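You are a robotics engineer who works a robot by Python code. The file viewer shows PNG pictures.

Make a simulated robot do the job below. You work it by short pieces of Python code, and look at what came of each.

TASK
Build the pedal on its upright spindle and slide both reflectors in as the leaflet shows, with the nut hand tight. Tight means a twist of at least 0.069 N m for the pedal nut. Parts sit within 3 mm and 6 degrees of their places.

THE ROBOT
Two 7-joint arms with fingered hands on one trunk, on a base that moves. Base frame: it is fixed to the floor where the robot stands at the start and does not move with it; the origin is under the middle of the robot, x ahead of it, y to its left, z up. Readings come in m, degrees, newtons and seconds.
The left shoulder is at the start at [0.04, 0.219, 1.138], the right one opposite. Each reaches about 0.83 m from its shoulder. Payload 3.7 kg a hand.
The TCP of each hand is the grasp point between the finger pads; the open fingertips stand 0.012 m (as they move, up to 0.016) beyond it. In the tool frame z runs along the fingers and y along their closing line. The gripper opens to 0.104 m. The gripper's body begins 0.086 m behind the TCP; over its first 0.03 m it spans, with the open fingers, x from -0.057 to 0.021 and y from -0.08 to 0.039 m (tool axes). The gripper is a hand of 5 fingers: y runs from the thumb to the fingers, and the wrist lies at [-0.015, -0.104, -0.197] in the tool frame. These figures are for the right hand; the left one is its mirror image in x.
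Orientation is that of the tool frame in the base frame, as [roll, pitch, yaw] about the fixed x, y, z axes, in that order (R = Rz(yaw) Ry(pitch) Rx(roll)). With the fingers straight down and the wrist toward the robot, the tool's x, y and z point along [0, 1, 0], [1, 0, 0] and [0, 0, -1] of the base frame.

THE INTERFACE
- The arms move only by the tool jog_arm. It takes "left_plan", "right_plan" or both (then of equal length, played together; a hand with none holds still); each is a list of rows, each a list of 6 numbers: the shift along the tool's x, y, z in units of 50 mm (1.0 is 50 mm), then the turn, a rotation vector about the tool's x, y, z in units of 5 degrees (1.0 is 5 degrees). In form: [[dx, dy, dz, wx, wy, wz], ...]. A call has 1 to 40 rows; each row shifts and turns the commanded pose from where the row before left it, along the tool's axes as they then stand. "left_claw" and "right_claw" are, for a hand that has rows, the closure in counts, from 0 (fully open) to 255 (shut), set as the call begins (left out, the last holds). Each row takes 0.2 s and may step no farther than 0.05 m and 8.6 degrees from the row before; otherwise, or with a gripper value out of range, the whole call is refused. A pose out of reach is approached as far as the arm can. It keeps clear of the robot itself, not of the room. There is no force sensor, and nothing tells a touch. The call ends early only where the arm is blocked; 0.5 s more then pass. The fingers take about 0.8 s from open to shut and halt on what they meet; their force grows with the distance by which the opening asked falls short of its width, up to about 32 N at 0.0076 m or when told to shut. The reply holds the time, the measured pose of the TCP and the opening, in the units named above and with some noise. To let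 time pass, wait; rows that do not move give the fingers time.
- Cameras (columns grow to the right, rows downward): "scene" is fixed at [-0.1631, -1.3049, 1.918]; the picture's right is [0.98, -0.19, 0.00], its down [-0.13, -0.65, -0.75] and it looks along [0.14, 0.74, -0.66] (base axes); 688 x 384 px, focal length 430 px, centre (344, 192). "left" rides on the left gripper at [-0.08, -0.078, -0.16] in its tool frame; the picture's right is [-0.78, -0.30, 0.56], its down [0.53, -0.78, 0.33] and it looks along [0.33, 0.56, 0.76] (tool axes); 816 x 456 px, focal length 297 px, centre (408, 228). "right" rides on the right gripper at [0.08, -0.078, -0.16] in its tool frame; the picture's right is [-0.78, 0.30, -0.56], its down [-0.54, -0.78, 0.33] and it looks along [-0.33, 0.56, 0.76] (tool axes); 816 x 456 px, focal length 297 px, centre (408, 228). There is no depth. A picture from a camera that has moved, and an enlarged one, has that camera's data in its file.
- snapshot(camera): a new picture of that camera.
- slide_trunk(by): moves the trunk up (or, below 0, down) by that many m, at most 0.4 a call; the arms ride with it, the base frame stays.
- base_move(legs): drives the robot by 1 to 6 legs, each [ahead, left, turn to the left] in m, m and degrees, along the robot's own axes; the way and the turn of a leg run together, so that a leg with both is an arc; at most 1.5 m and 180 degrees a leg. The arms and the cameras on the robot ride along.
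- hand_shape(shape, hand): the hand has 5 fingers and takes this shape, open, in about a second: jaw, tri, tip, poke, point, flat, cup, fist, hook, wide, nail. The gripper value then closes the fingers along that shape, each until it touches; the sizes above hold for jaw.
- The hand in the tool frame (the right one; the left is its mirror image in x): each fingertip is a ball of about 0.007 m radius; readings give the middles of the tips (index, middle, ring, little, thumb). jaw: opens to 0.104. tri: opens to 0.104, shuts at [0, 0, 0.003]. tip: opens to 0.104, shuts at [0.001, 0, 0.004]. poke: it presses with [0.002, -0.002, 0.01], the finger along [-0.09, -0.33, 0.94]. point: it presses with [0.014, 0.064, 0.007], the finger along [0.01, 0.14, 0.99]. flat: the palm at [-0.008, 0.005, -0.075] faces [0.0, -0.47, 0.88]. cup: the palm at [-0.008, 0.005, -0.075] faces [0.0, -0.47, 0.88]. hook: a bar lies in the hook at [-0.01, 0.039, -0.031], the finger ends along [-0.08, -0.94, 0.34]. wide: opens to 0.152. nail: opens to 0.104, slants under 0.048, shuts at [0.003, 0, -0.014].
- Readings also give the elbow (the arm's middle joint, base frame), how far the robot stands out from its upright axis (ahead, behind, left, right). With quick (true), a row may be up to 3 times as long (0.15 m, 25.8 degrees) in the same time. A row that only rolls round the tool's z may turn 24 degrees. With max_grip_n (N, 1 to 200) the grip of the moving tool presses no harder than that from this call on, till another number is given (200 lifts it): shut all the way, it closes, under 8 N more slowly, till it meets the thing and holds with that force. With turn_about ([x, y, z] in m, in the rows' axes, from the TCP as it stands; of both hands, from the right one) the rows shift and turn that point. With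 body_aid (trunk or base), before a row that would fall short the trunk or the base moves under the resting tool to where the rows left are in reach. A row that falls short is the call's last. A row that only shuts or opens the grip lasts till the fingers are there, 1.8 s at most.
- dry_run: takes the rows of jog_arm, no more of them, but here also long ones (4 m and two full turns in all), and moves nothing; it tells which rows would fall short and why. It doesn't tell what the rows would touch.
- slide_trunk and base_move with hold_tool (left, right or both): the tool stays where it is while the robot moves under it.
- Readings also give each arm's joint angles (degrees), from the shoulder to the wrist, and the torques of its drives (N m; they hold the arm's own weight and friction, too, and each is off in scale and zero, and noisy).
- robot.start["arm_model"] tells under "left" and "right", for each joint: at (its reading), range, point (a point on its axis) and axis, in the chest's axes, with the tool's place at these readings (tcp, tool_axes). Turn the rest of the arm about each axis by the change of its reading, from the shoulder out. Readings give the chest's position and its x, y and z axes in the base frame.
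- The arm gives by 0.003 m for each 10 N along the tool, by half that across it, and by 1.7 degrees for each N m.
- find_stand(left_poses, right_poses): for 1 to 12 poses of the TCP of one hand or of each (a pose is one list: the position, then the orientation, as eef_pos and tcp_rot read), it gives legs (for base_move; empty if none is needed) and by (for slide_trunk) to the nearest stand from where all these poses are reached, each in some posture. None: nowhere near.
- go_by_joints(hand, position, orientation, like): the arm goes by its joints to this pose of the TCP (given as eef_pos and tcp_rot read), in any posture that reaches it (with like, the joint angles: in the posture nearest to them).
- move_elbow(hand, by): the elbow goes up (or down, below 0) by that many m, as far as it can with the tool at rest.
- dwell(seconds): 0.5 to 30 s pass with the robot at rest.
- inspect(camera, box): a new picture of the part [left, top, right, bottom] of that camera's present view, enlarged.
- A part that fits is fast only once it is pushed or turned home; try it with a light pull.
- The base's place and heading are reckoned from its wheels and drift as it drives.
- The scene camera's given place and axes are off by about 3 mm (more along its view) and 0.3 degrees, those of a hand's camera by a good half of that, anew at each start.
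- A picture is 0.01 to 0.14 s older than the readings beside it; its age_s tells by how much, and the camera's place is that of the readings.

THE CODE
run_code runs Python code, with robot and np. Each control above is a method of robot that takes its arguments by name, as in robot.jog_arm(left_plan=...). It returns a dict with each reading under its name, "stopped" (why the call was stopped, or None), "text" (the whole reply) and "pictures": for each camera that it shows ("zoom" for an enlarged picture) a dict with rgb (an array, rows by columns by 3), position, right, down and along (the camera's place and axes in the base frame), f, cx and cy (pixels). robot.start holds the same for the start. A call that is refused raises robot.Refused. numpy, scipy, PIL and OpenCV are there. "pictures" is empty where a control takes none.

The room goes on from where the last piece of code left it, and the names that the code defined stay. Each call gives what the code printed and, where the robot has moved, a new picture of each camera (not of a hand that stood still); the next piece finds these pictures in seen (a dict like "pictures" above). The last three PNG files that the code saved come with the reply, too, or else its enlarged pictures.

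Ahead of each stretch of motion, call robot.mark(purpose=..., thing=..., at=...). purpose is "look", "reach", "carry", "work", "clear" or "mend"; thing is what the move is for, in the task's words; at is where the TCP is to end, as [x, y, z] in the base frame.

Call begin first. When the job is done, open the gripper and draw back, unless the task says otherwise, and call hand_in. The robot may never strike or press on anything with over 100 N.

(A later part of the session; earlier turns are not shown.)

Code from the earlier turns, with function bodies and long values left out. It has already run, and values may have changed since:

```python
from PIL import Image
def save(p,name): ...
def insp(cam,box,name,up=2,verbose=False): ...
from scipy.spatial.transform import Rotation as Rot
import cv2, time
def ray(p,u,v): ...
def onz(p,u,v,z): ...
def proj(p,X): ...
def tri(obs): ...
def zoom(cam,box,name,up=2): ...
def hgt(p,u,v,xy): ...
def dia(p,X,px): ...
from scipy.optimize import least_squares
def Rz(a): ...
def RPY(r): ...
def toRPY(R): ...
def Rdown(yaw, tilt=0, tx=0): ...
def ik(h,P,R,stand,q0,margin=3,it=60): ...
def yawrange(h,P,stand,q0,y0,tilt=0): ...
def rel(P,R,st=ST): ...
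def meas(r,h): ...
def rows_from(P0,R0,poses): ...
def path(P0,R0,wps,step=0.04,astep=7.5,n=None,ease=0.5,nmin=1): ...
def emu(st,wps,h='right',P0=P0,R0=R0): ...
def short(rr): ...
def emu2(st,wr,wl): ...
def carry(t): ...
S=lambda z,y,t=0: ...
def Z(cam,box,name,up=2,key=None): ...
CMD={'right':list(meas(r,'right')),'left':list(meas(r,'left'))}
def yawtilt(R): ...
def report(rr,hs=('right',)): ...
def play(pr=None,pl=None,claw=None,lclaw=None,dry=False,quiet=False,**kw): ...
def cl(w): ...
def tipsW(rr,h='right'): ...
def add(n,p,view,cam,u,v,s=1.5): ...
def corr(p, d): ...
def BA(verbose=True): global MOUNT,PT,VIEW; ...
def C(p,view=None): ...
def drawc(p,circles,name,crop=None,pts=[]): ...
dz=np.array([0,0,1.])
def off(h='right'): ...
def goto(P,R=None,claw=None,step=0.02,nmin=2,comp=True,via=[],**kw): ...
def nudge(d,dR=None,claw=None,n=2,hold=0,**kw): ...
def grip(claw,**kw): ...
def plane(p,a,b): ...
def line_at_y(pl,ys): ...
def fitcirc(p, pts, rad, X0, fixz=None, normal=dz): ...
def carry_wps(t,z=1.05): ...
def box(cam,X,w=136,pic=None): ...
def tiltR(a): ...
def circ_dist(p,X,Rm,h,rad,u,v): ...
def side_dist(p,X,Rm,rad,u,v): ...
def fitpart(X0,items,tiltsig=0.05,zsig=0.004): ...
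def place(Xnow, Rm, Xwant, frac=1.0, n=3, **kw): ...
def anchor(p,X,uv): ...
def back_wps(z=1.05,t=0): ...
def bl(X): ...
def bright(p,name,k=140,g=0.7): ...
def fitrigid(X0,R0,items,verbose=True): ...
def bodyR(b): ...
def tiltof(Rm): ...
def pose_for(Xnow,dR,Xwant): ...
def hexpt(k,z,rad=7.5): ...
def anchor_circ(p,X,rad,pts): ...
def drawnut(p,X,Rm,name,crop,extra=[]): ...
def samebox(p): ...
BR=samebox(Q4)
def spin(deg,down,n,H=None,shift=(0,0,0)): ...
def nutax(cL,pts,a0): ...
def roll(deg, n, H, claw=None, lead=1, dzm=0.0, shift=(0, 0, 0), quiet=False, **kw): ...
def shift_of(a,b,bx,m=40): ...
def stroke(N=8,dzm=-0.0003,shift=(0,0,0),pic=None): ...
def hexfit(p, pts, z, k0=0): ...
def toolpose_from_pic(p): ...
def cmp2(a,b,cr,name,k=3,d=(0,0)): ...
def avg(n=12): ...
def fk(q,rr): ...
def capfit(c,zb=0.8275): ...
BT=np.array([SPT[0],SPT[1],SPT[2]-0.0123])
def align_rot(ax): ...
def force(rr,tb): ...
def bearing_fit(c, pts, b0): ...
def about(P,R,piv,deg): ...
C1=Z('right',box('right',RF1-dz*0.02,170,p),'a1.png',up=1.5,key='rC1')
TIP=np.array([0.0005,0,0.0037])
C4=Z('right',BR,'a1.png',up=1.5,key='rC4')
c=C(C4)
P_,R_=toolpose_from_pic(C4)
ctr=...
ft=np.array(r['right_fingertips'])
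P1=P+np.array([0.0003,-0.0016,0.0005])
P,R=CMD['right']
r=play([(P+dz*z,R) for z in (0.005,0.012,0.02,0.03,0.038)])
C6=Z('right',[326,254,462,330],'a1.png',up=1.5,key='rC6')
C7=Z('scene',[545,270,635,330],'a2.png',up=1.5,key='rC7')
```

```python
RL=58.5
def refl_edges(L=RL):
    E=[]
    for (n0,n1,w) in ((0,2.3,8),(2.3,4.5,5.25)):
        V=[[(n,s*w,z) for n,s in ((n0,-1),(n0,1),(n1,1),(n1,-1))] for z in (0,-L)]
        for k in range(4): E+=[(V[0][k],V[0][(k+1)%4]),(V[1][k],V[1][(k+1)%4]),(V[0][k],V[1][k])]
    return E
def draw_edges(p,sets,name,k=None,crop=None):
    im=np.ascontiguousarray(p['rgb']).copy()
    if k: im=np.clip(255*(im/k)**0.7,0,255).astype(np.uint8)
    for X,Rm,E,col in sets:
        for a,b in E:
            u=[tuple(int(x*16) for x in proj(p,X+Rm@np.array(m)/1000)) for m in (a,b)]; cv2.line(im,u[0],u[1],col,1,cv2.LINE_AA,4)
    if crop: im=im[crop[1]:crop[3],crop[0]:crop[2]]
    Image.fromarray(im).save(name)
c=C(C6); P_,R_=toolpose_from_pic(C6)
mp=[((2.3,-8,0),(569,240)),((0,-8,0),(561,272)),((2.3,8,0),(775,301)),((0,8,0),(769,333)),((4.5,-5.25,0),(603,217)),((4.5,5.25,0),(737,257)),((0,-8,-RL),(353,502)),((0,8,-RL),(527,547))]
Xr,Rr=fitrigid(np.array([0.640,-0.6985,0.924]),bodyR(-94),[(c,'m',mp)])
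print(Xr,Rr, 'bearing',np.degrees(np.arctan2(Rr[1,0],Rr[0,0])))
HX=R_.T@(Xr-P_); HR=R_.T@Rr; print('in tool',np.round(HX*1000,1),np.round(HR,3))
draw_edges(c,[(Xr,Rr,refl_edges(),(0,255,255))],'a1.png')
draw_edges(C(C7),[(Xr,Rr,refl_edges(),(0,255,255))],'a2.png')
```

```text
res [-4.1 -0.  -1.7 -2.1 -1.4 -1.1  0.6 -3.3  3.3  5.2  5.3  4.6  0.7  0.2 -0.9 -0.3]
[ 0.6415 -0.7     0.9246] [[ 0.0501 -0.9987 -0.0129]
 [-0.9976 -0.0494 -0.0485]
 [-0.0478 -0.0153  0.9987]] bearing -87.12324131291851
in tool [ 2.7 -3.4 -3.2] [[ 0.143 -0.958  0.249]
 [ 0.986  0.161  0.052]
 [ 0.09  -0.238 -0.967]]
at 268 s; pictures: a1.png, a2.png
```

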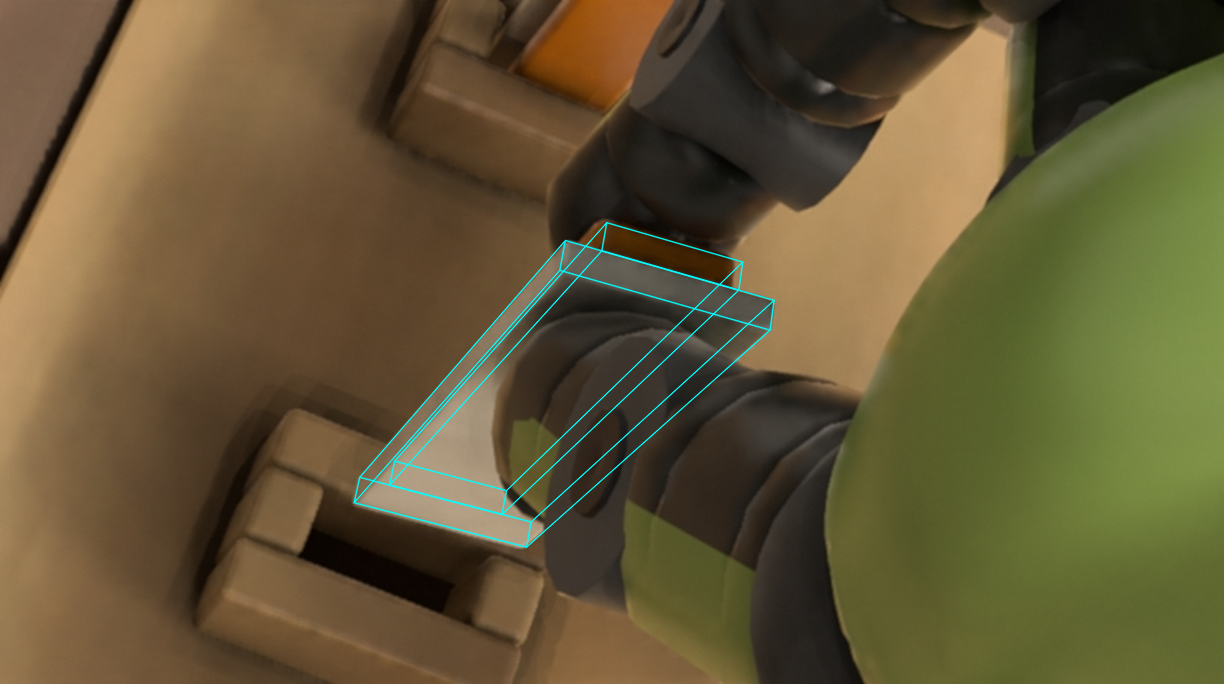

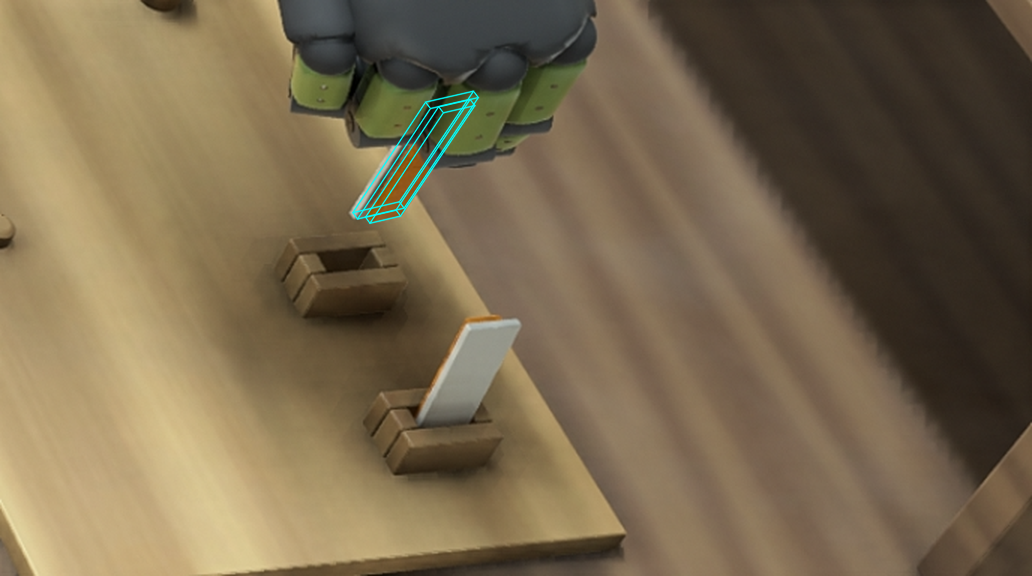

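```python
def tool_for(Xtop,Rref):
    R=Rref@HR.T; return np.array(Xtop)-R@HX,R
def slot_pose(bear,u,zbot,v=0):
    Rb=bodyR(bear); return tool_for(BT+Rb@np.array([u,v,zbot+RL])/1000,Rb)
BB_=88.3
Ph,Rh=slot_pose(BB_,36,5); print(Ph,yawtilt(Rh))
def Ryaw(y): return Rz(y-yawtilt(Rh)[0])@Rh
P,R=CMD['right']
wp=[((0.632,-0.62,0.975),Ryaw(-80)),((0.645,-0.48,1.025),Ryaw(-56)),((0.67,-0.30,1.06),Ryaw(-28)),((0.685,-0.10,1.068),Ryaw(4)),((0.67,0.10,1.065),Ryaw(36)),((0.652,0.28,1.055),Ryaw(66)),(Ph+np.array([0,-0.004,0.03]),Ryaw(yawtilt(Rh)[0]-1)),(Ph,Rh)]
ps=path(P,R,wp,step=0.042); print(len(ps))
Pl,Rl=slot_pose(BB_,34.4,-45)
if play(ps+[(Pl,Rl)],dry=True):
    r=play(ps)
    D1=Z('right',[306,234,472,346],'a1.png',up=1.5,key='rD1')
    D2=Z('left',[240,40,400,170],'a2.png',up=1.5,key='rD2')
```

```text
[0.6466 0.3756 1.0039] [79.04 14.47 -2.91]
29
dry: every row is in reach
right t 274.6 stop None P [0.6491 0.3782 1.0045] err mm [2.5 2.6 0.6] ytt [79.19 14.63 -2.62] rot err [-0.26  0.22  0.17] w 0.004
   q [91.7, -1.5, -81.1, 50.0, 104.5, -59.9, -6.5] tq [18.07, 1.03, 5.22, 0.9, 0.22, 0.83, 0.0] chest [0.1815, 0.0352, 1.1378]
   tips idx [0.0023, 0.0045, 0.0039] mid [-0.0093, -0.0014, -0.0586] th [0.0019, -0.0099, 0.002]
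at 275 s; pictures: scene, right, a1.png, a2.png
```

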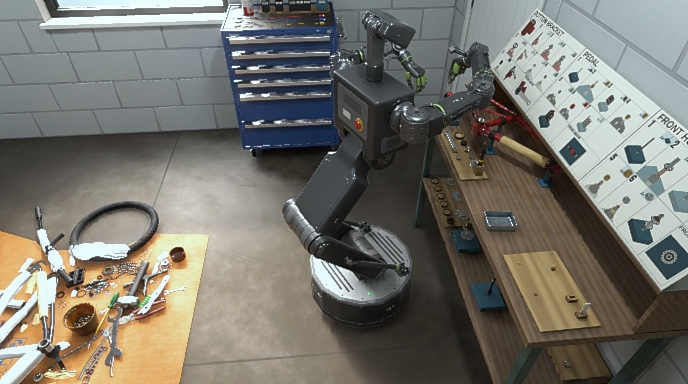

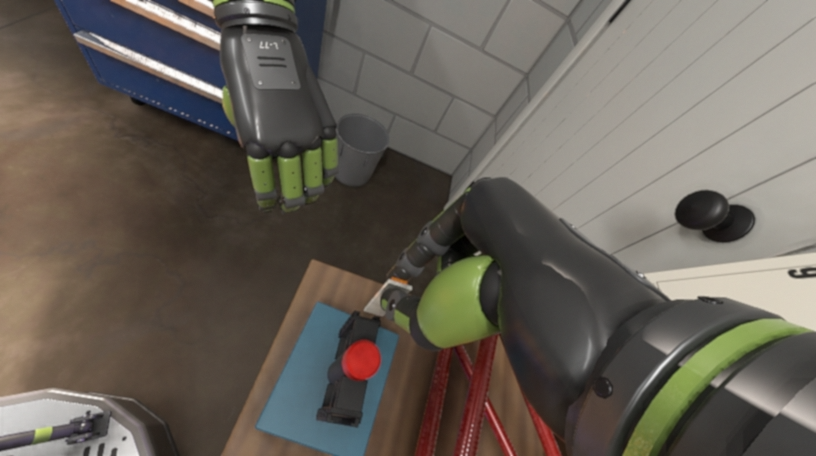

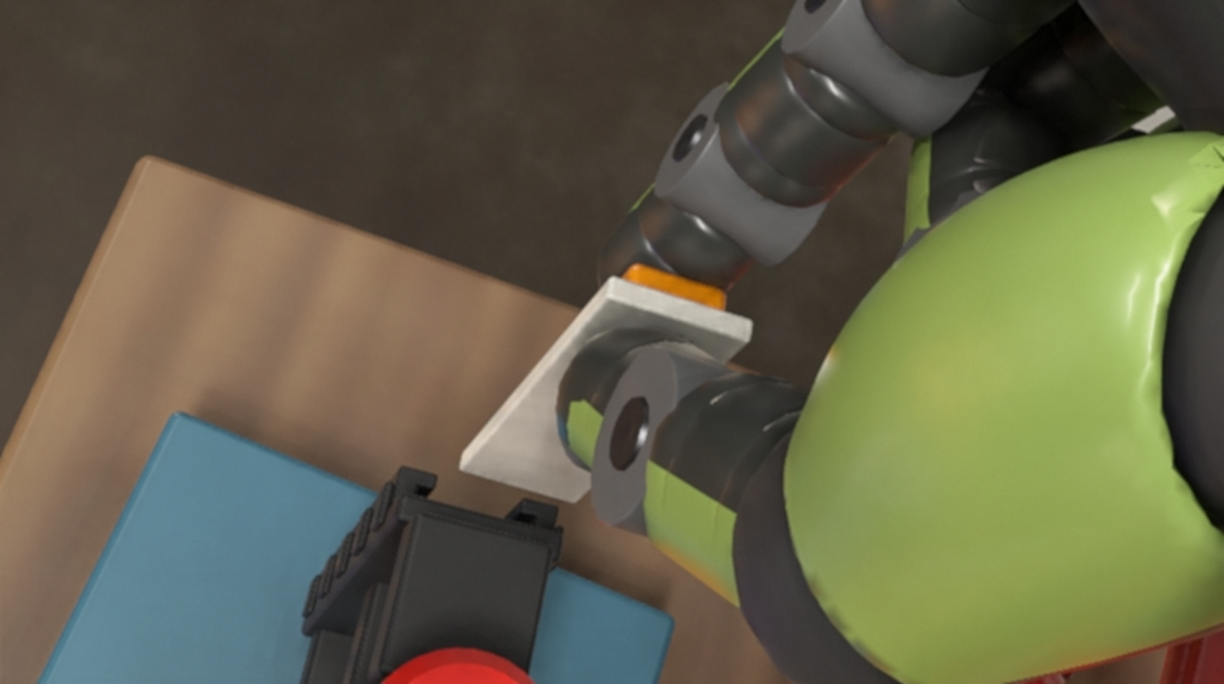

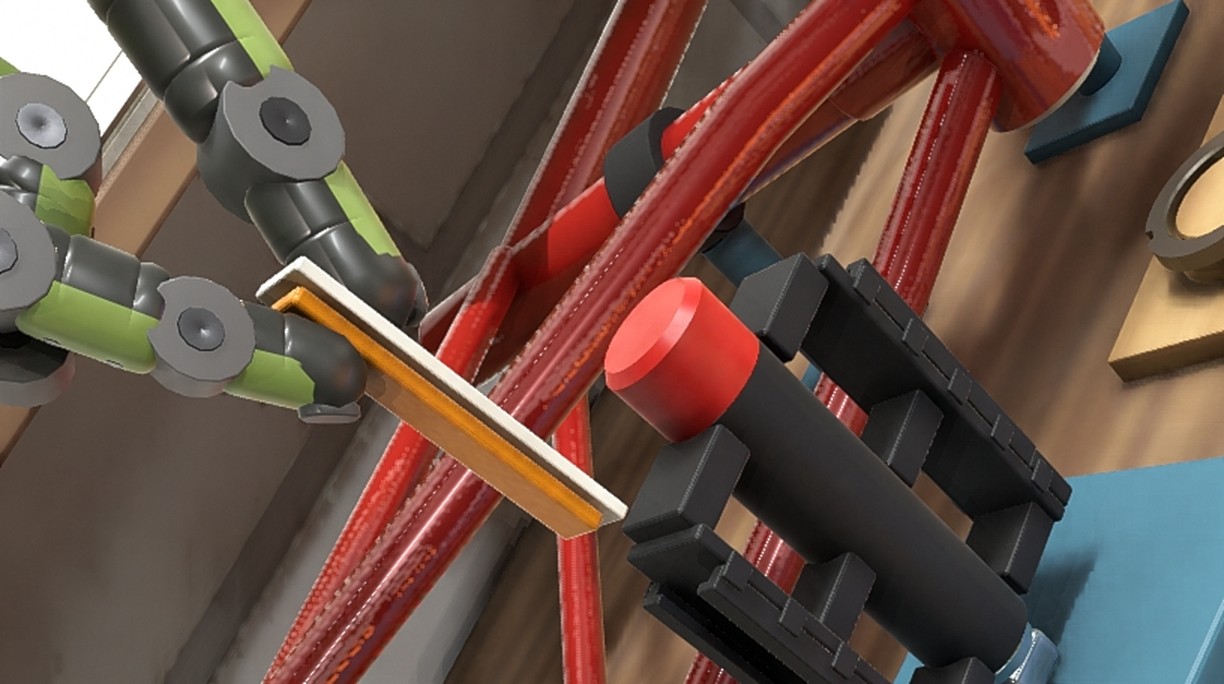

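```python
D3=Z('right',[346,276,406,326],'a1.png',up=1.5,key='rD3')
D4=Z('left',[310,122,386,164],'a2.png',up=1.5,key='rD4')
bright(D3,'a1.png',200); bright(D4,'a2.png',200)
```

```text
at 275 s; pictures: a1.png, a2.png
```

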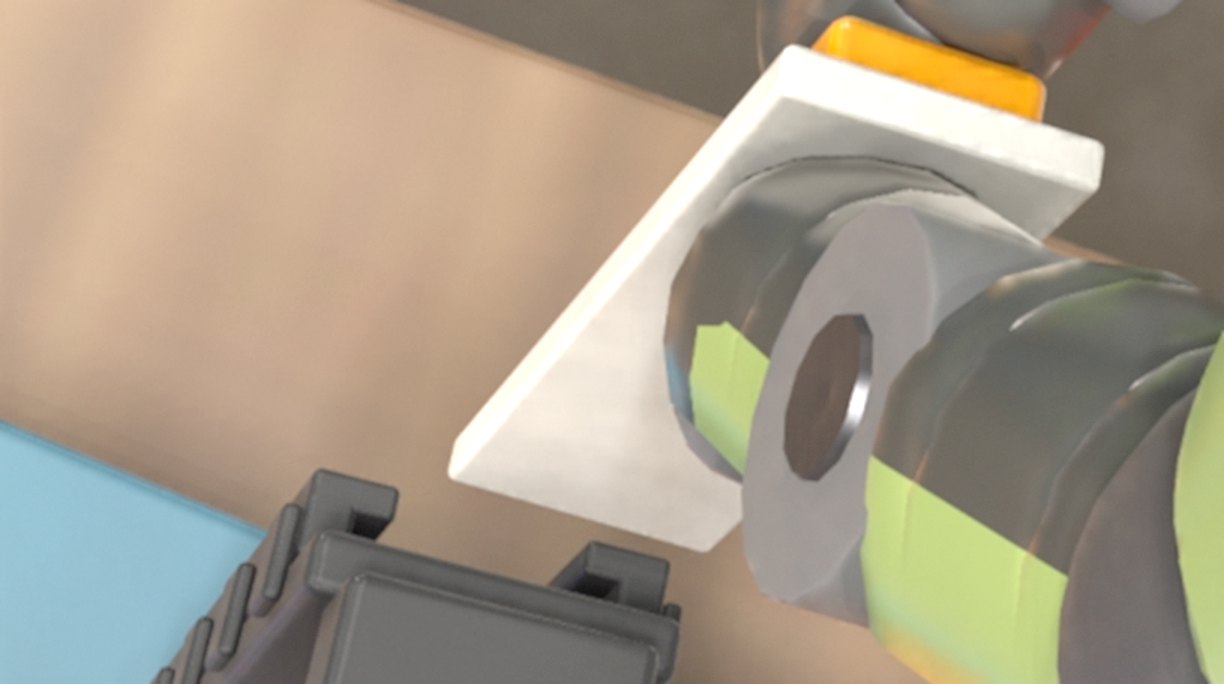

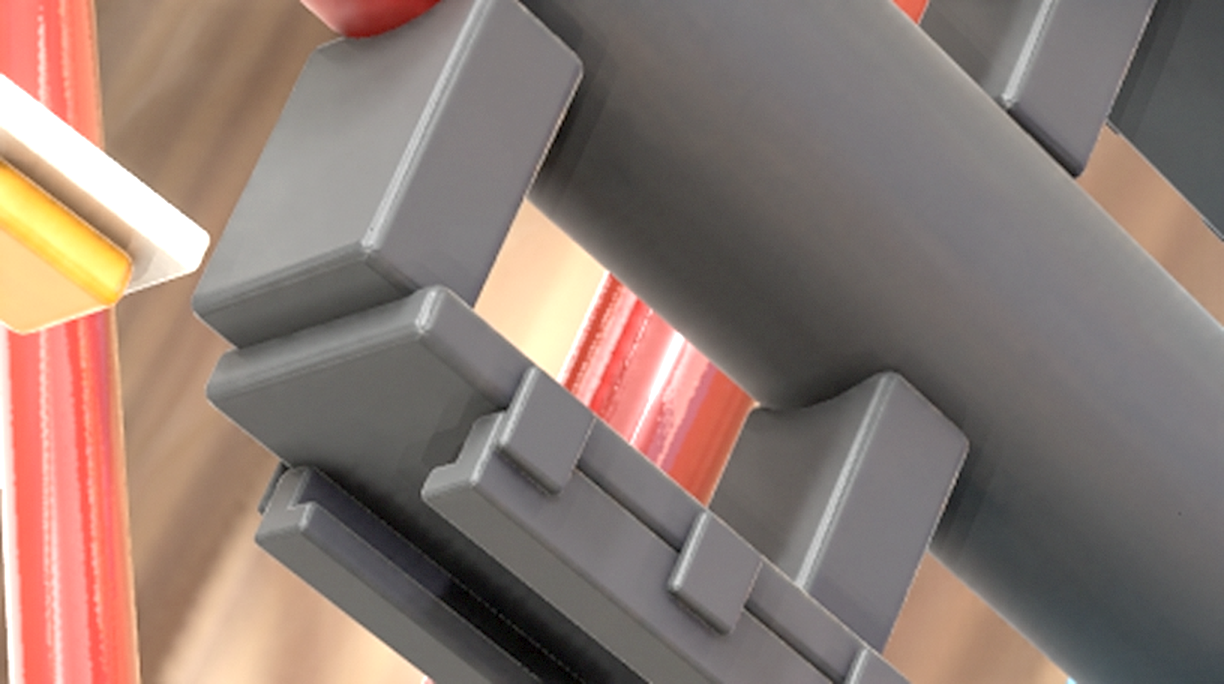

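```python
def conv(p,ref,uv): return ((uv[0]-p['cx'])/p['f']*ref['f']+ref['cx'],(uv[1]-p['cy'])/p['f']*ref['f']+ref['cy'])
def jointfit(cams,b0,X0,R0,L0=RL,fitL=False,verbose=True):
    # cams: list of (camera, body points, reflector points); z=-1 in reflector points means the lower end
    n=len(cams)
    def un(x):
        qs=[]
        for i,(c,_,_) in enumerate(cams):
            q=dict(c); s=x[8+3*i:11+3*i]; q['position']=np.array(c['position'])+s; qs.append(q)
        return x[0],x[1:4],Rot.from_rotvec(x[4:7]).as_matrix()@R0,x[7],qs
    def f(x):
        b,X,Rm,L,qs=un(x); out=[]
        for q,(c,bp,rp) in zip(qs,cams):
            for m,uv in bp: out+=list(proj(q,BT+bodyR(b)@np.array(m)/1000)-uv)
            for m,uv in rp: out+=list(proj(q,X+Rm@np.array([m[0],m[1],m[2]*L])/1000)-uv)
        return np.r_[out,x[8:]/0.001,(L-L0)/(0.5 if fitL else 0.01),x[4:7]/0.1]
    s=least_squares(f,np.r_[b0,X0,0,0,0,L0,np.zeros(3*n)],x_scale=[1]+[.001]*3+[.01]*3+[1]+[.001]*3*n,loss='soft_l1',f_scale=3)
    b,X,Rm,L,qs=un(s.x)
    if verbose: print('res',np.round(s.fun[:-4-3*n],0)); print('cam shifts mm',np.round(s.x[8:]*1000,1),'L',round(L,2))
    Rb=bodyR(b); loc=lambda Y:np.round(Rb.T@(Y-BT)*1000,2)
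    Rl=Rb.T@Rm
    print('bearing %.1f'%b,'back-face top (u,v,z)',loc(X),'bottom',loc(X-Rm[:,2]*L/1000),'twist about z %.1f'%(np.degrees(np.arctan2(Rm[1,0],Rm[0,0]))-b),'lean u,v deg',np.round(np.degrees(Rl[:2,2]),1))
    return b,X,Rm,L,qs
bpL=[((30.5,-9,0),(364,246)),((30.5,9,0),(191,301)),((33.8,-11,-4),(415,324)),((30.5,-11,-4),(438,283)),((33.8,11,-4),(205,388)),((39.2,-11,-12),(466,484)),((39.2,-6.3,-12),(421,494)),((39.2,11,-12),(255,539)),((39.2,6.3,-12),(303,524)),((0,0,15.8),conv(D2,D4,(648,328))),((-30.5,-9,0),conv(D2,D4,(805,252)))]
rpL=[((0,-8,-1),(211,237)),((2.3,-8,-1),(198,271)),((4.5,-5.25,-1),(115,304)),((4.5,5.25,-1),(22,335)),((0,-8,0),conv(D2,D4,(303,256))),((2.3,8,0),conv(D2,D4,(255,295)))]
bpR=[((39.2,-11,-12),(318,467)),((39.2,-6.3,-12),(400,489)),((39.2,6.3,-12),(592,540)),((39.2,11,-12),(671,561)),((33.8,-11,-4),(319,531)),((33.8,11,-4),(681,621)),((30.5,-9,0),(357,572)),((30.5,9,0),(660,647))]
rpR=[((2.3,-8,0),(790,43)),((0,-8,0),(781,93)),((2.3,8,0),(1106,143)),((0,8,0),(1099,192)),((4.5,-5.25,0),(843,14)),((4.5,5.25,0),(1047,80)),((0,-8,-1),(447,477)),((0,8,-1),(707,553))]
b,Xr,Rr,L_,qs=jointfit([(C(D4),bpL,rpL),(C(D3),bpR,rpR)],88,BT+bodyR(88)@np.array([0.036,0,0.063]),bodyR(88),fitL=True)
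def body_edges():
    E=[]
    for s in (1,-1):
        for t in (1,-1):
            pl=[(33.8,11),(39.2,11),(39.2,6.3),(37.2,6.3),(37.2,8.7),(34,8.7)]
            E+=[((s*a[0],t*a[1],-12),(s*b_[0],t*b_[1],-12)) for a,b_ in zip(pl,pl[1:])]
            E+=[((s*39.2,t*6.3,-12),(s*39.2,t*6.3,-68)),((s*30.5,t*11,-4),(s*33.8,t*11,-4)),((s*11,t*9,0),(s*30.5,t*9,0))]
        E+=[((s*33.8,-11,-4),(s*33.8,11,-4)),((s*30.5,-9,0),(s*30.5,9,0)),((s*39.2,-6.3,-68),(s*39.2,6.3,-68))]
    return E
for q,nm in zip(qs,('a2.png','a1.png')): draw_edges(q,[(Xr,Rr,refl_edges(L_),(0,200,255)),(BT,bodyR(b),body_edges(),(0,255,0))],nm,k=200)
```

```text
res [ -5.  -2.  -3.  -4.  -6.   4.  -7.  -1.  -5.   0.  10.   5.   9.   6.  12.   1.   7.   5.  -2.  -4.  -8.  -1.  -1.  -4.  -4.  -4.  39.   3.  36.   2.   2.
  -6.   1.   1.   4.   3.  -5.   2.  -3.   6. -11.   5.   8.  -9.  -3.  -1.   3.  -4.  -7.   3.  -2.  -2.  -3.  -7.  -0.   1.  -0.  -4.   9.   2.  12.   4.
   1.  -1.   3.  -1.]
cam shifts mm [-2.5  1.5  0.9  1.7 -0.8  1.6] L 60.17
bearing 86.9 back-face top (u,v,z) [36.48  2.08 67.1 ] bottom [34.76  1.56  6.95] twist about z -0.4 lean u,v deg [1.6 0.5]
at 275 s; pictures: a2.png, a1.png
```

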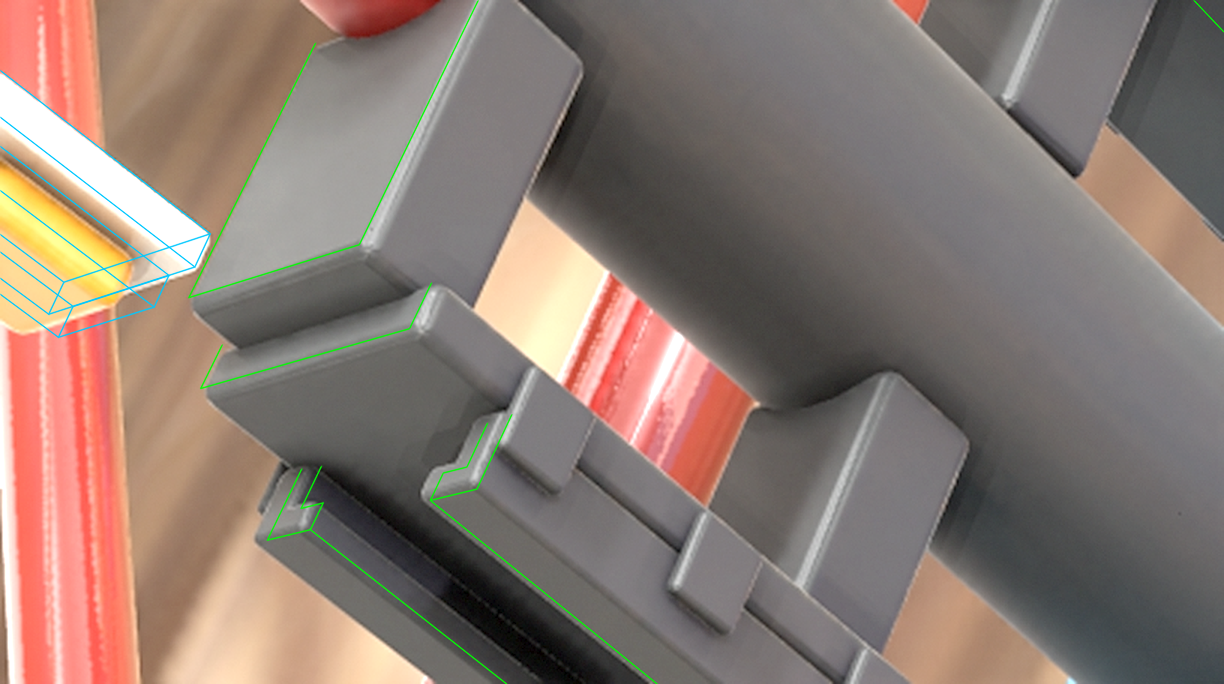

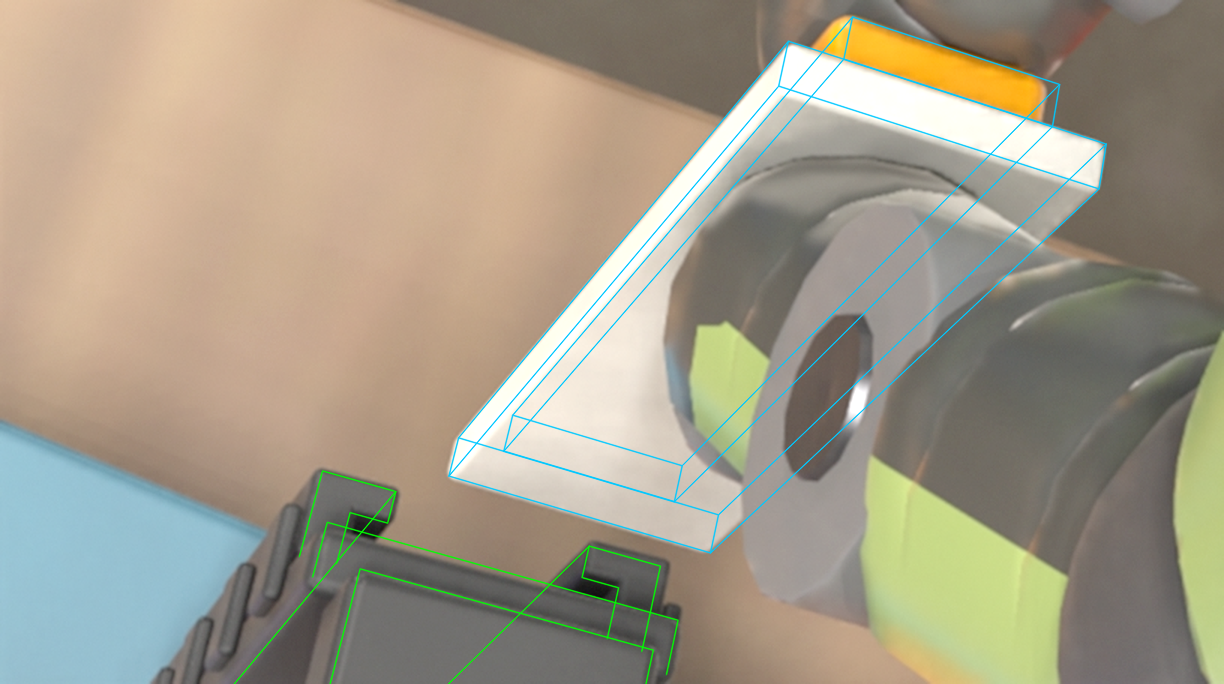

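```python
G0=dict(ub=30.5,vb=9,us=33.8,ui=30.5,vs=11,zs=-4,ul=39.2,vl=6.3,zr=-12,tp=2.3,w=8,tl=5.2,wl=5.25,ins=2,L=60)
def pts_for(g):
    g=type('G',(),g)
    bL=[((g.ub,-g.vb,0),(364,246)),((g.ub,g.vb,0),(191,301)),((g.us,-g.vs,g.zs),(415,324)),((g.ui,-g.vs,g.zs),(438,283)),((g.us,g.vs,g.zs),(205,388)),((g.ul,-g.vs,g.zr),(466,484)),((g.ul,-g.vl,g.zr),(421,494)),((g.ul,g.vs,g.zr),(255,539)),((g.ul,g.vl,g.zr),(303,524)),((0,0,15.8),conv(D2,D4,(648,328))),((-g.ub,-g.vb,0),conv(D2,D4,(805,252)))]
    rL=[((0,-g.w,-g.L),(211,237)),((g.tp,-g.w,-g.L),(198,271)),((g.tl,-g.wl,-g.L+g.ins),(115,304)),((g.tl,g.wl,-g.L+g.ins),(22,335)),((0,-g.w,0),conv(D2,D4,(303,256))),((g.tp,g.w,0),conv(D2,D4,(255,295)))]
    bR=[((g.ul,-g.vs,g.zr),(318,467)),((g.ul,-g.vl,g.zr),(400,489)),((g.ul,g.vl,g.zr),(592,540)),((g.ul,g.vs,g.zr),(671,561)),((g.us,-g.vs,g.zs),(319,531)),((g.us,g.vs,g.zs),(681,621)),((g.ub,-g.vb,0),(357,572)),((g.ub,g.vb,0),(660,647))]
    rR=[((g.tp,-g.w,0),(790,43)),((0,-g.w,0),(781,93)),((g.tp,g.w,0),(1106,143)),((0,g.w,0),(1099,192)),((g.tl,-g.wl,-g.ins),(843,14)),((g.tl,g.wl,-g.ins),(1047,80)),((0,-g.w,-g.L),(447,477)),((0,g.w,-g.L),(707,553))]
    return bL,rL,bR,rR
ks=list(G0); cs=[C(D4),C(D3)]
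def f(x):
    g=dict(zip(ks,x[13:])); bL,rL,bR,rR=pts_for(g); Rm=Rot.from_rotvec(x[4:7]).as_matrix()@Rr; out=[]
    for i,(bp,rp) in enumerate(((bL,rL),(bR,rR))):
        q=dict(cs[i]); q['position']=np.array(q['position'])+x[7+3*i:10+3*i]
        for m,uv in bp: out+=list(proj(q,BT+bodyR(x[0])@np.array(m)/1000)-uv)
        for m,uv in rp: out+=list(proj(q,x[1:4]+Rm@np.array(m)/1000)-uv)
    return np.r_[out,x[7:13]/0.0007,(x[13:]-np.array([G0[k] for k in ks]))/0.5]
s=least_squares(f,np.r_[b,Xr,0,0,0,np.zeros(6),[G0[k] for k in ks]],x_scale=[1]+[.001]*3+[.01]*3+[.001]*6+[1]*len(ks),loss='soft_l1',f_scale=3)
print(np.round(s.fun[:-6-len(ks)],0)); print(dict(zip(ks,np.round(s.x[13:],2).tolist())),s.x[0],np.round(s.x[7:13]*1000,1))
b=s.x[0]; Xr=s.x[1:4]; Rr=Rot.from_rotvec(s.x[4:7]).as_matrix()@Rr; G=dict(zip(ks,s.x[13:])); Rb=bodyR(b)
print('top',np.round(Rb.T@(Xr-BT)*1000,2),'bottom',np.round(Rb.T@(Xr-Rr[:,2]*G['L']/1000-BT)*1000,2),'twist',np.degrees(np.arctan2(Rr[1,0],Rr[0,0]))-b,'lean',np.degrees((Rb.T@Rr)[:2,2]))
qs=[dict(cs[i],position=np.array(cs[i]['position'])+s.x[7+3*i:10+3*i]) for i in (0,1)]
for nm,uv in dict(lip_in_near=(389,521),slot_corner_near=(350,511),slot_corner_far=(619,582),lip_in_far=(586,574)).items(): print(nm,np.round(Rb.T@(onz(qs[1],*uv,BT[2]+G['zr']/1000)-BT)*1000,2))
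```

```text
[ 2.  2. -1.  2.  3.  1. -0. -0. -3.  0.  5. -2. -1.  1. -0. -2. -1.  1. -1. -2. -4. -1.  2. -0. -1.  0.  1.  0. -1. -0.  1. -6.  1.  2.  3. -1.  0. -1. -1.
  0. -3.  1.  2. -2.  0.  6. -1. -1. -3.  5.  1.  0.  0. -3.  0.  2. -0. -1.  0. -0. -1.  0.  1. -0.  0. -0.]
{'ub': 30.46, 'vb': 9.16, 'us': 33.38, 'ui': 30.37, 'vs': 11.2, 'zs': -3.85, 'ul': 39.2, 'vl': 6.16, 'zr': -10.9, 'tp': 2.37, 'w': 7.88, 'tl': 5.75, 'wl': 5.18, 'ins': 2.25, 'L': 59.94} 87.31881617473513 [-0.8  0.2  0.4  1.7 -0.3  0.4]
top [36.29  2.12 66.93] bottom [34.69  1.44  7.02] twist -0.7028710658945414 lean [1.5263 0.6504]
lip_in_near [ 37.09  -6.33 -10.9 ]
slot_corner_near [ 37.05  -8.79 -10.9 ]
slot_corner_far [ 37.19   8.42 -10.9 ]
lip_in_far [ 37.13   6.29 -10.9 ]
at 275 s; pictures: none, as the robot has not moved
```

```python
RL=60.0
def refl_edges(L=60):
    E=[]
    for (n0,n1,w,i) in ((0,2.37,7.9,0),(2.37,5.75,5.2,2.2)):
        V=[[(n,s*w,z) for n,s in ((n0,-1),(n0,1),(n1,1),(n1,-1))] for z in (-i,-L+i)]
        for k in range(4): E+=[(V[0][k],V[0][(k+1)%4]),(V[1][k],V[1][(k+1)%4]),(V[0][k],V[1][k])]
    return E
Xb=Xr-Rr[:,2]*RL/1000
dR=Rb@Rr.T; print(np.degrees(Rot.from_matrix(dR).as_rotvec()))
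Pn,Rn=pose_for(Xb,dR,BT+Rb@np.array([34.7,0,-7])/1000)
P,R=CMD['right']
r=play([(Pn+dz*0.010,Rn),(Pn+dz*0.004,Rn),(Pn,Rn)])
D5=Z('right',[346,276,406,326],'a1.png',up=1.5,key='rD5')
D6=Z('left',[310,122,386,164],'a2.png',up=1.5,key='rD6')
D7=Z('left',[240,40,400,170],'a3.png',up=1.5,key='rD7')
bright(D5,'a1.png',200); bright(D6,'a2.png',200)
```

```text
[ 1.4989 -0.7119  0.7113]
right t 276.4 stop None P [0.6452 0.3731 0.9908] err mm [ 0.8 -1.3  0.6] ytt [79.88 14.18 -4.33] rot err [-0.12  0.14  0.11] w 0.0029
   q [91.3, 1.2, -83.8, 55.1, 105.4, -55.7, -5.6] tq [17.17, 0.76, 6.05, 0.16, 0.29, 0.69, -0.1] chest [0.182, 0.0356, 1.1327]
   tips idx [0.0032, 0.0044, 0.004] mid [-0.0093, -0.0014, -0.0586] th [0.0008, -0.0109, 0.0013]
at 276 s; pictures: scene, right, a3.png, a1.png, a2.png
```

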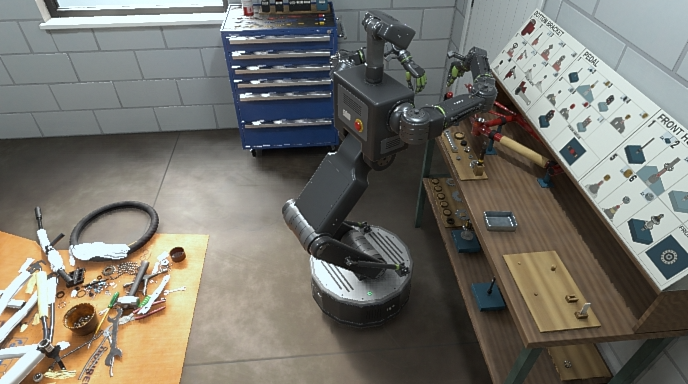

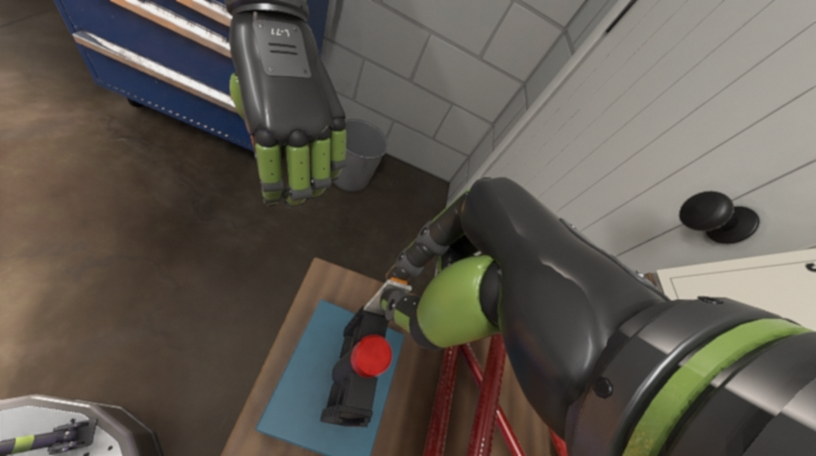

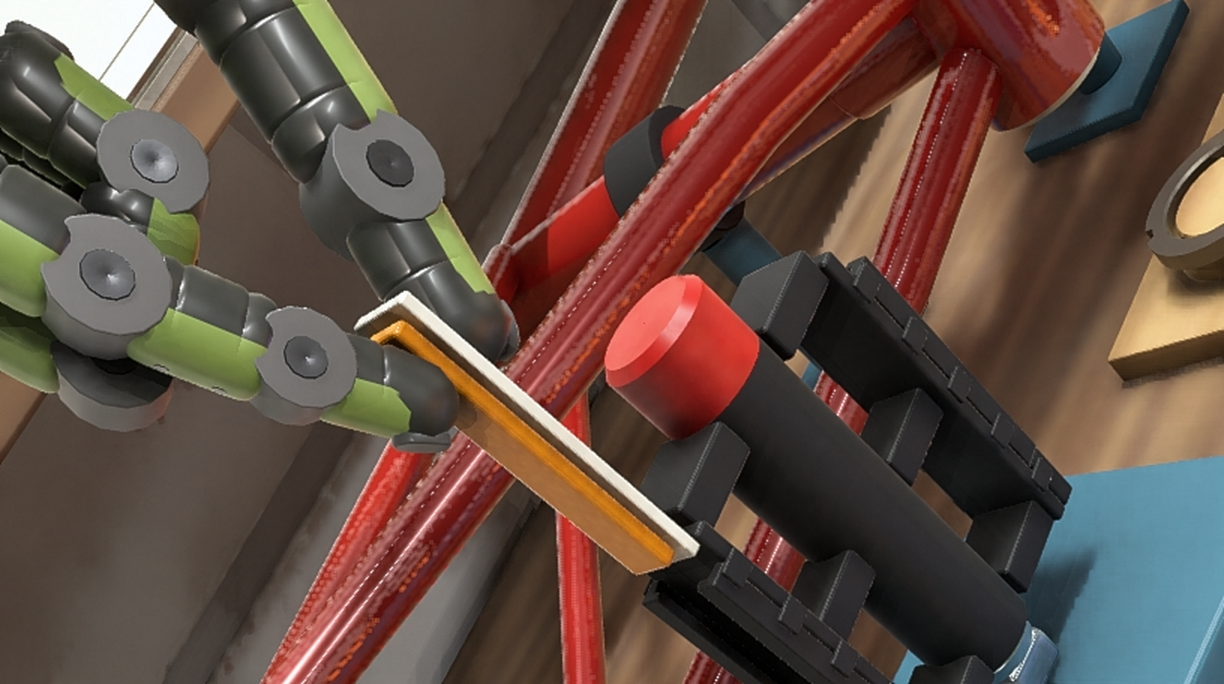

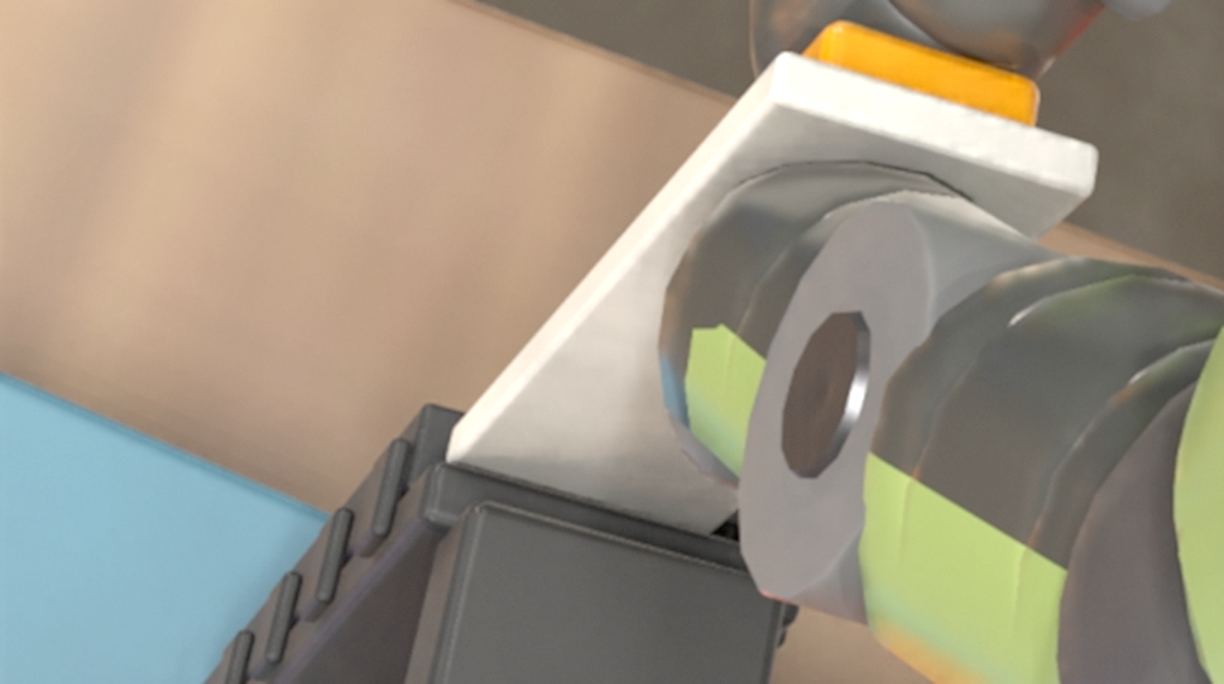

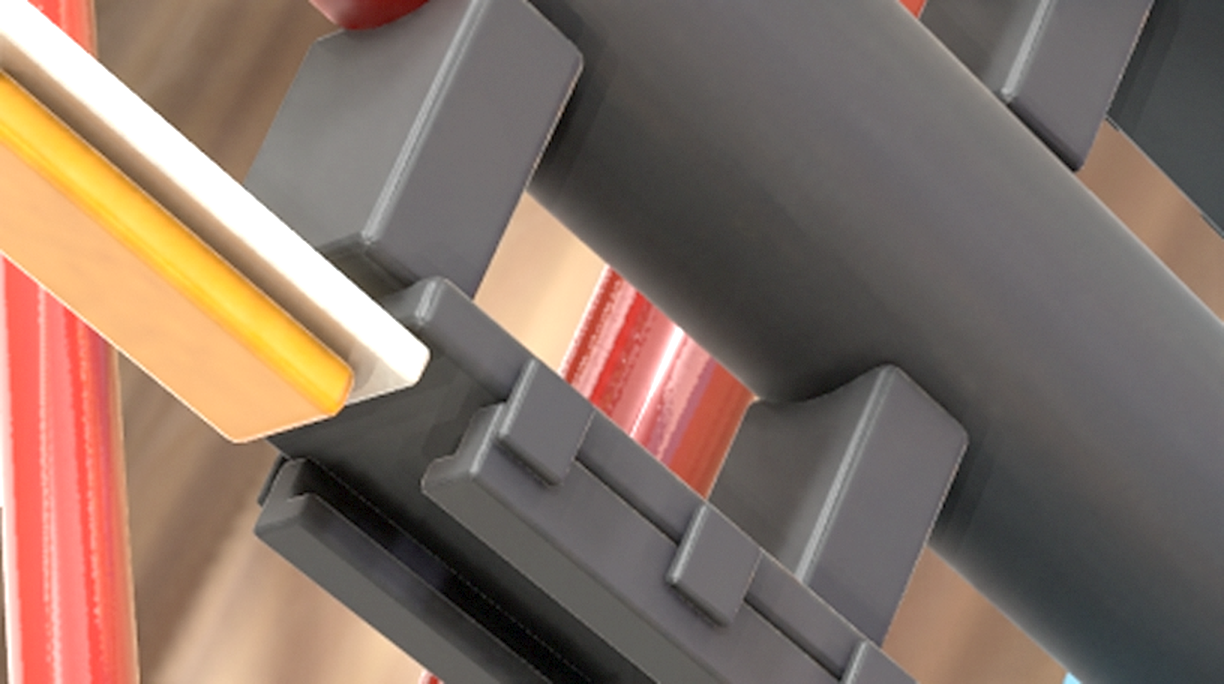

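```python
g=type('G',(),G)
sh,_=shift_of(D4,D6,(480,360,780,640)); print(sh)
bL0,_,_,_=pts_for(G)
bpL=[(m,np.array(uv)+sh) for m,uv in bL0]
li=-1+g.ins/60
rpL=[((0,-g.w,-1),(431,352)),((g.tp,-g.w,-1),(417,385)),((g.tl,-g.wl,li),(336,414)),((g.tl,g.wl,li),(237,444)),((0,-g.w,0),conv(D7,D6,(406,290))),((g.tp,g.w,0),conv(D7,D6,(353,329)))]
bpR=[((g.ul,-g.vs,g.zr),(426,402)),((g.us,-g.vs,g.zs),(435,461)),((g.ub,-g.vb,0),(477,500))]
rpR=[((g.tp,-g.w,0),(780,50)),((0,-g.w,0),(772,100)),((g.tp,g.w,0),(1099,147)),((0,g.w,0),(1093,196)),((g.tl,-g.wl,-g.ins/60),(834,19)),((g.tl,g.wl,-g.ins/60),(1041,83)),((0,-g.w,-1),(445,463))]
b,Xr,Rr,L_,qs=jointfit([(C(D6),bpL,rpL),(C(D5),bpR,rpR)],87.3,BT+bodyR(87.3)@np.array([0.0345,0,0.053]),bodyR(87.3),L0=60)
def body_edges():
    E=[]
    for s in (1,-1):
        for t in (1,-1):
            pl=[(33.4,11.2),(39.2,11.2),(39.2,6.2),(37.1,6.2),(37.1,8.6),(33.4,8.6)]
            E+=[((s*a[0],t*a[1],-10.9),(s*b_[0],t*b_[1],-10.9)) for a,b_ in zip(pl,pl[1:])]
            E+=[((s*39.2,t*6.2,-10.9),(s*39.2,t*6.2,-68)),((s*30.4,t*11.2,-3.85),(s*33.4,t*11.2,-3.85)),((s*11,t*9.15,0),(s*30.45,t*9.15,0))]
        E+=[((s*33.4,-11.2,-3.85),(s*33.4,11.2,-3.85)),((s*30.45,-9.15,0),(s*30.45,9.15,0)),((s*39.2,-6.2,-68),(s*39.2,6.2,-68))]
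    return E
for q,nm in zip(qs,('a2.png','a1.png')): draw_edges(q,[(Xr,Rr,refl_edges(L_),(0,200,255)),(BT,bodyR(b),body_edges(),(0,255,0))],nm,k=200)
```

```text
[-0.0611 -7.478 ]
res [ 2.  2. -1.  2.  2.  1. -1.  0. -2. -1.  4. -1. -1.  1. -0. -3. -2.  1.  1. -2. -2. -0.  1.  1. -1.  0.  0.  1. -2.  0.  1. -1.  1. -0.  3.  0. -0. -0. -2.
  0.  3.  1.  2. -2. -0.  1. -1. -1.  1.  0. -2. -1. -2.  2.]
cam shifts mm [-1.2  0.7  0.5  0.5 -0.8  0.9] L 60.0
bearing 87.0 back-face top (u,v,z) [32.82 -2.39 54.01] bottom [34.17 -2.45 -5.98] twist about z 0.9 lean u,v deg [-1.3  0.1]
at 276 s; pictures: a2.png, a1.png
```

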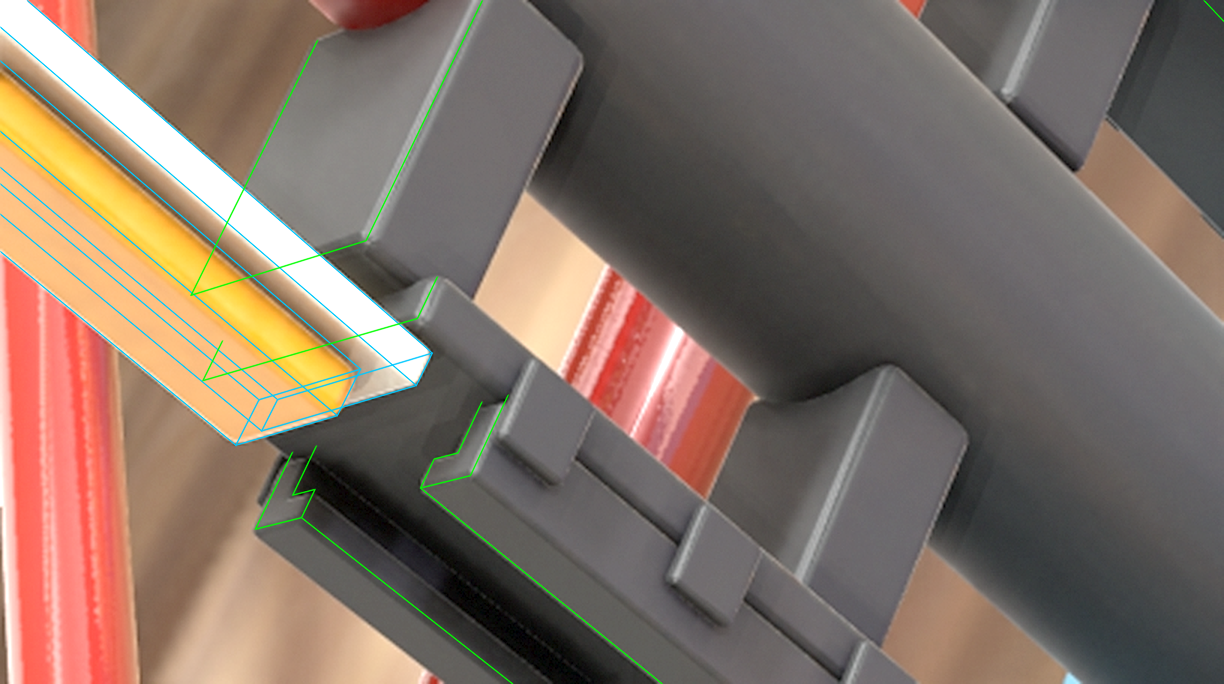

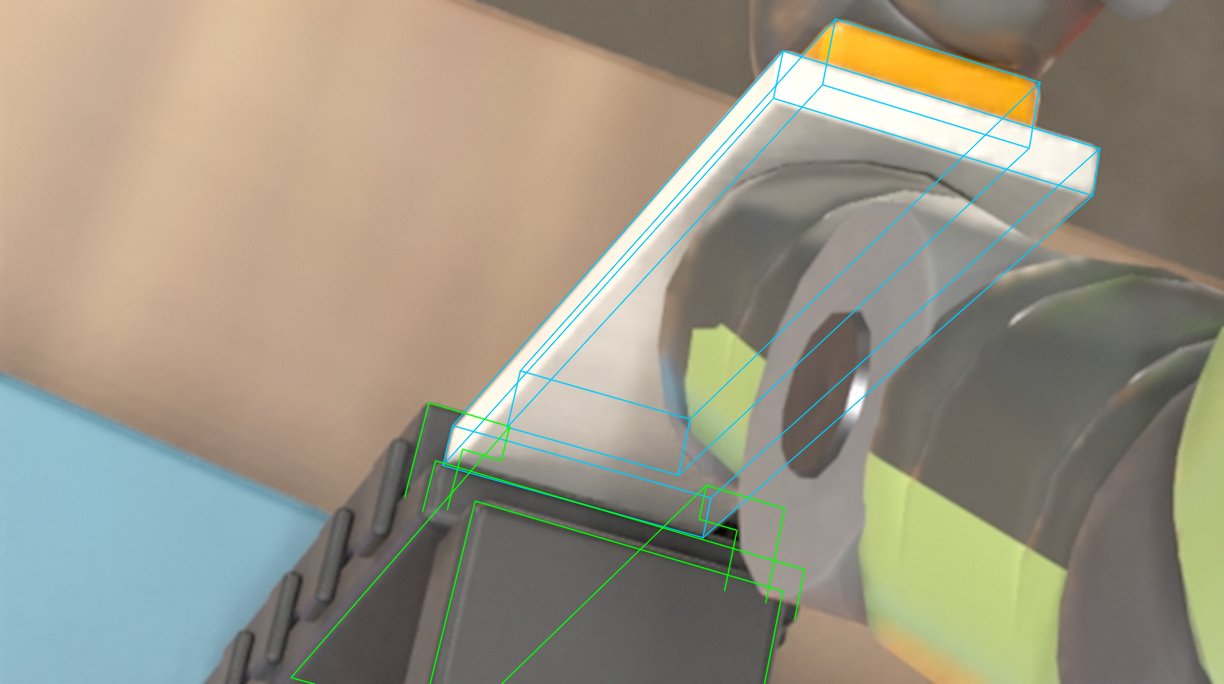

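```python
Rb=bodyR(b); Xb=Xr-Rr[:,2]*RL/1000
dR=Rb@Rr.T; dR=Rot.from_rotvec(Rot.from_matrix(dR).as_rotvec()*0.8).as_matrix()
Pn,Rn=pose_for(Xb,dR,BT+Rb@np.array([34.2,-0.2,-8.3])/1000); print(Pn-CMD['right'][0])
r=play([(Pn+dz*0.001,Rn),(Pn,Rn)])
D8=Z('right',[346,276,406,326],'a1.png',up=1.5,key='rD8')
D9=Z('left',[310,122,386,164],'a2.png',up=1.5,key='rD9')
D10=Z('left',[240,40,400,170],'a3.png',up=1.5,key='rD10')
bright(D8,'a1.png',200); bright(D9,'a2.png',200)
```

```text
[ 0.0023  0.0008 -0.0024]
right t 277.2 stop None P [0.6464 0.3756 0.9897] err mm [-0.3  0.4  1.9] ytt [79.32 14.16 -3.76] rot err [0.33 0.22 0.28] w 0.0027
   q [91.3, 0.6, -83.9, 54.0, 105.2, -56.1, -5.5] tq [17.23, -0.12, 5.79, 0.12, 0.28, 0.8, -0.08] chest [0.182, 0.0357, 1.1327]
   tips idx [0.0032, 0.0044, 0.004] mid [-0.0093, -0.0014, -0.0586] th [0.0002, -0.011, 0.003]
at 277 s; pictures: scene, a3.png, a1.png, a2.png
```

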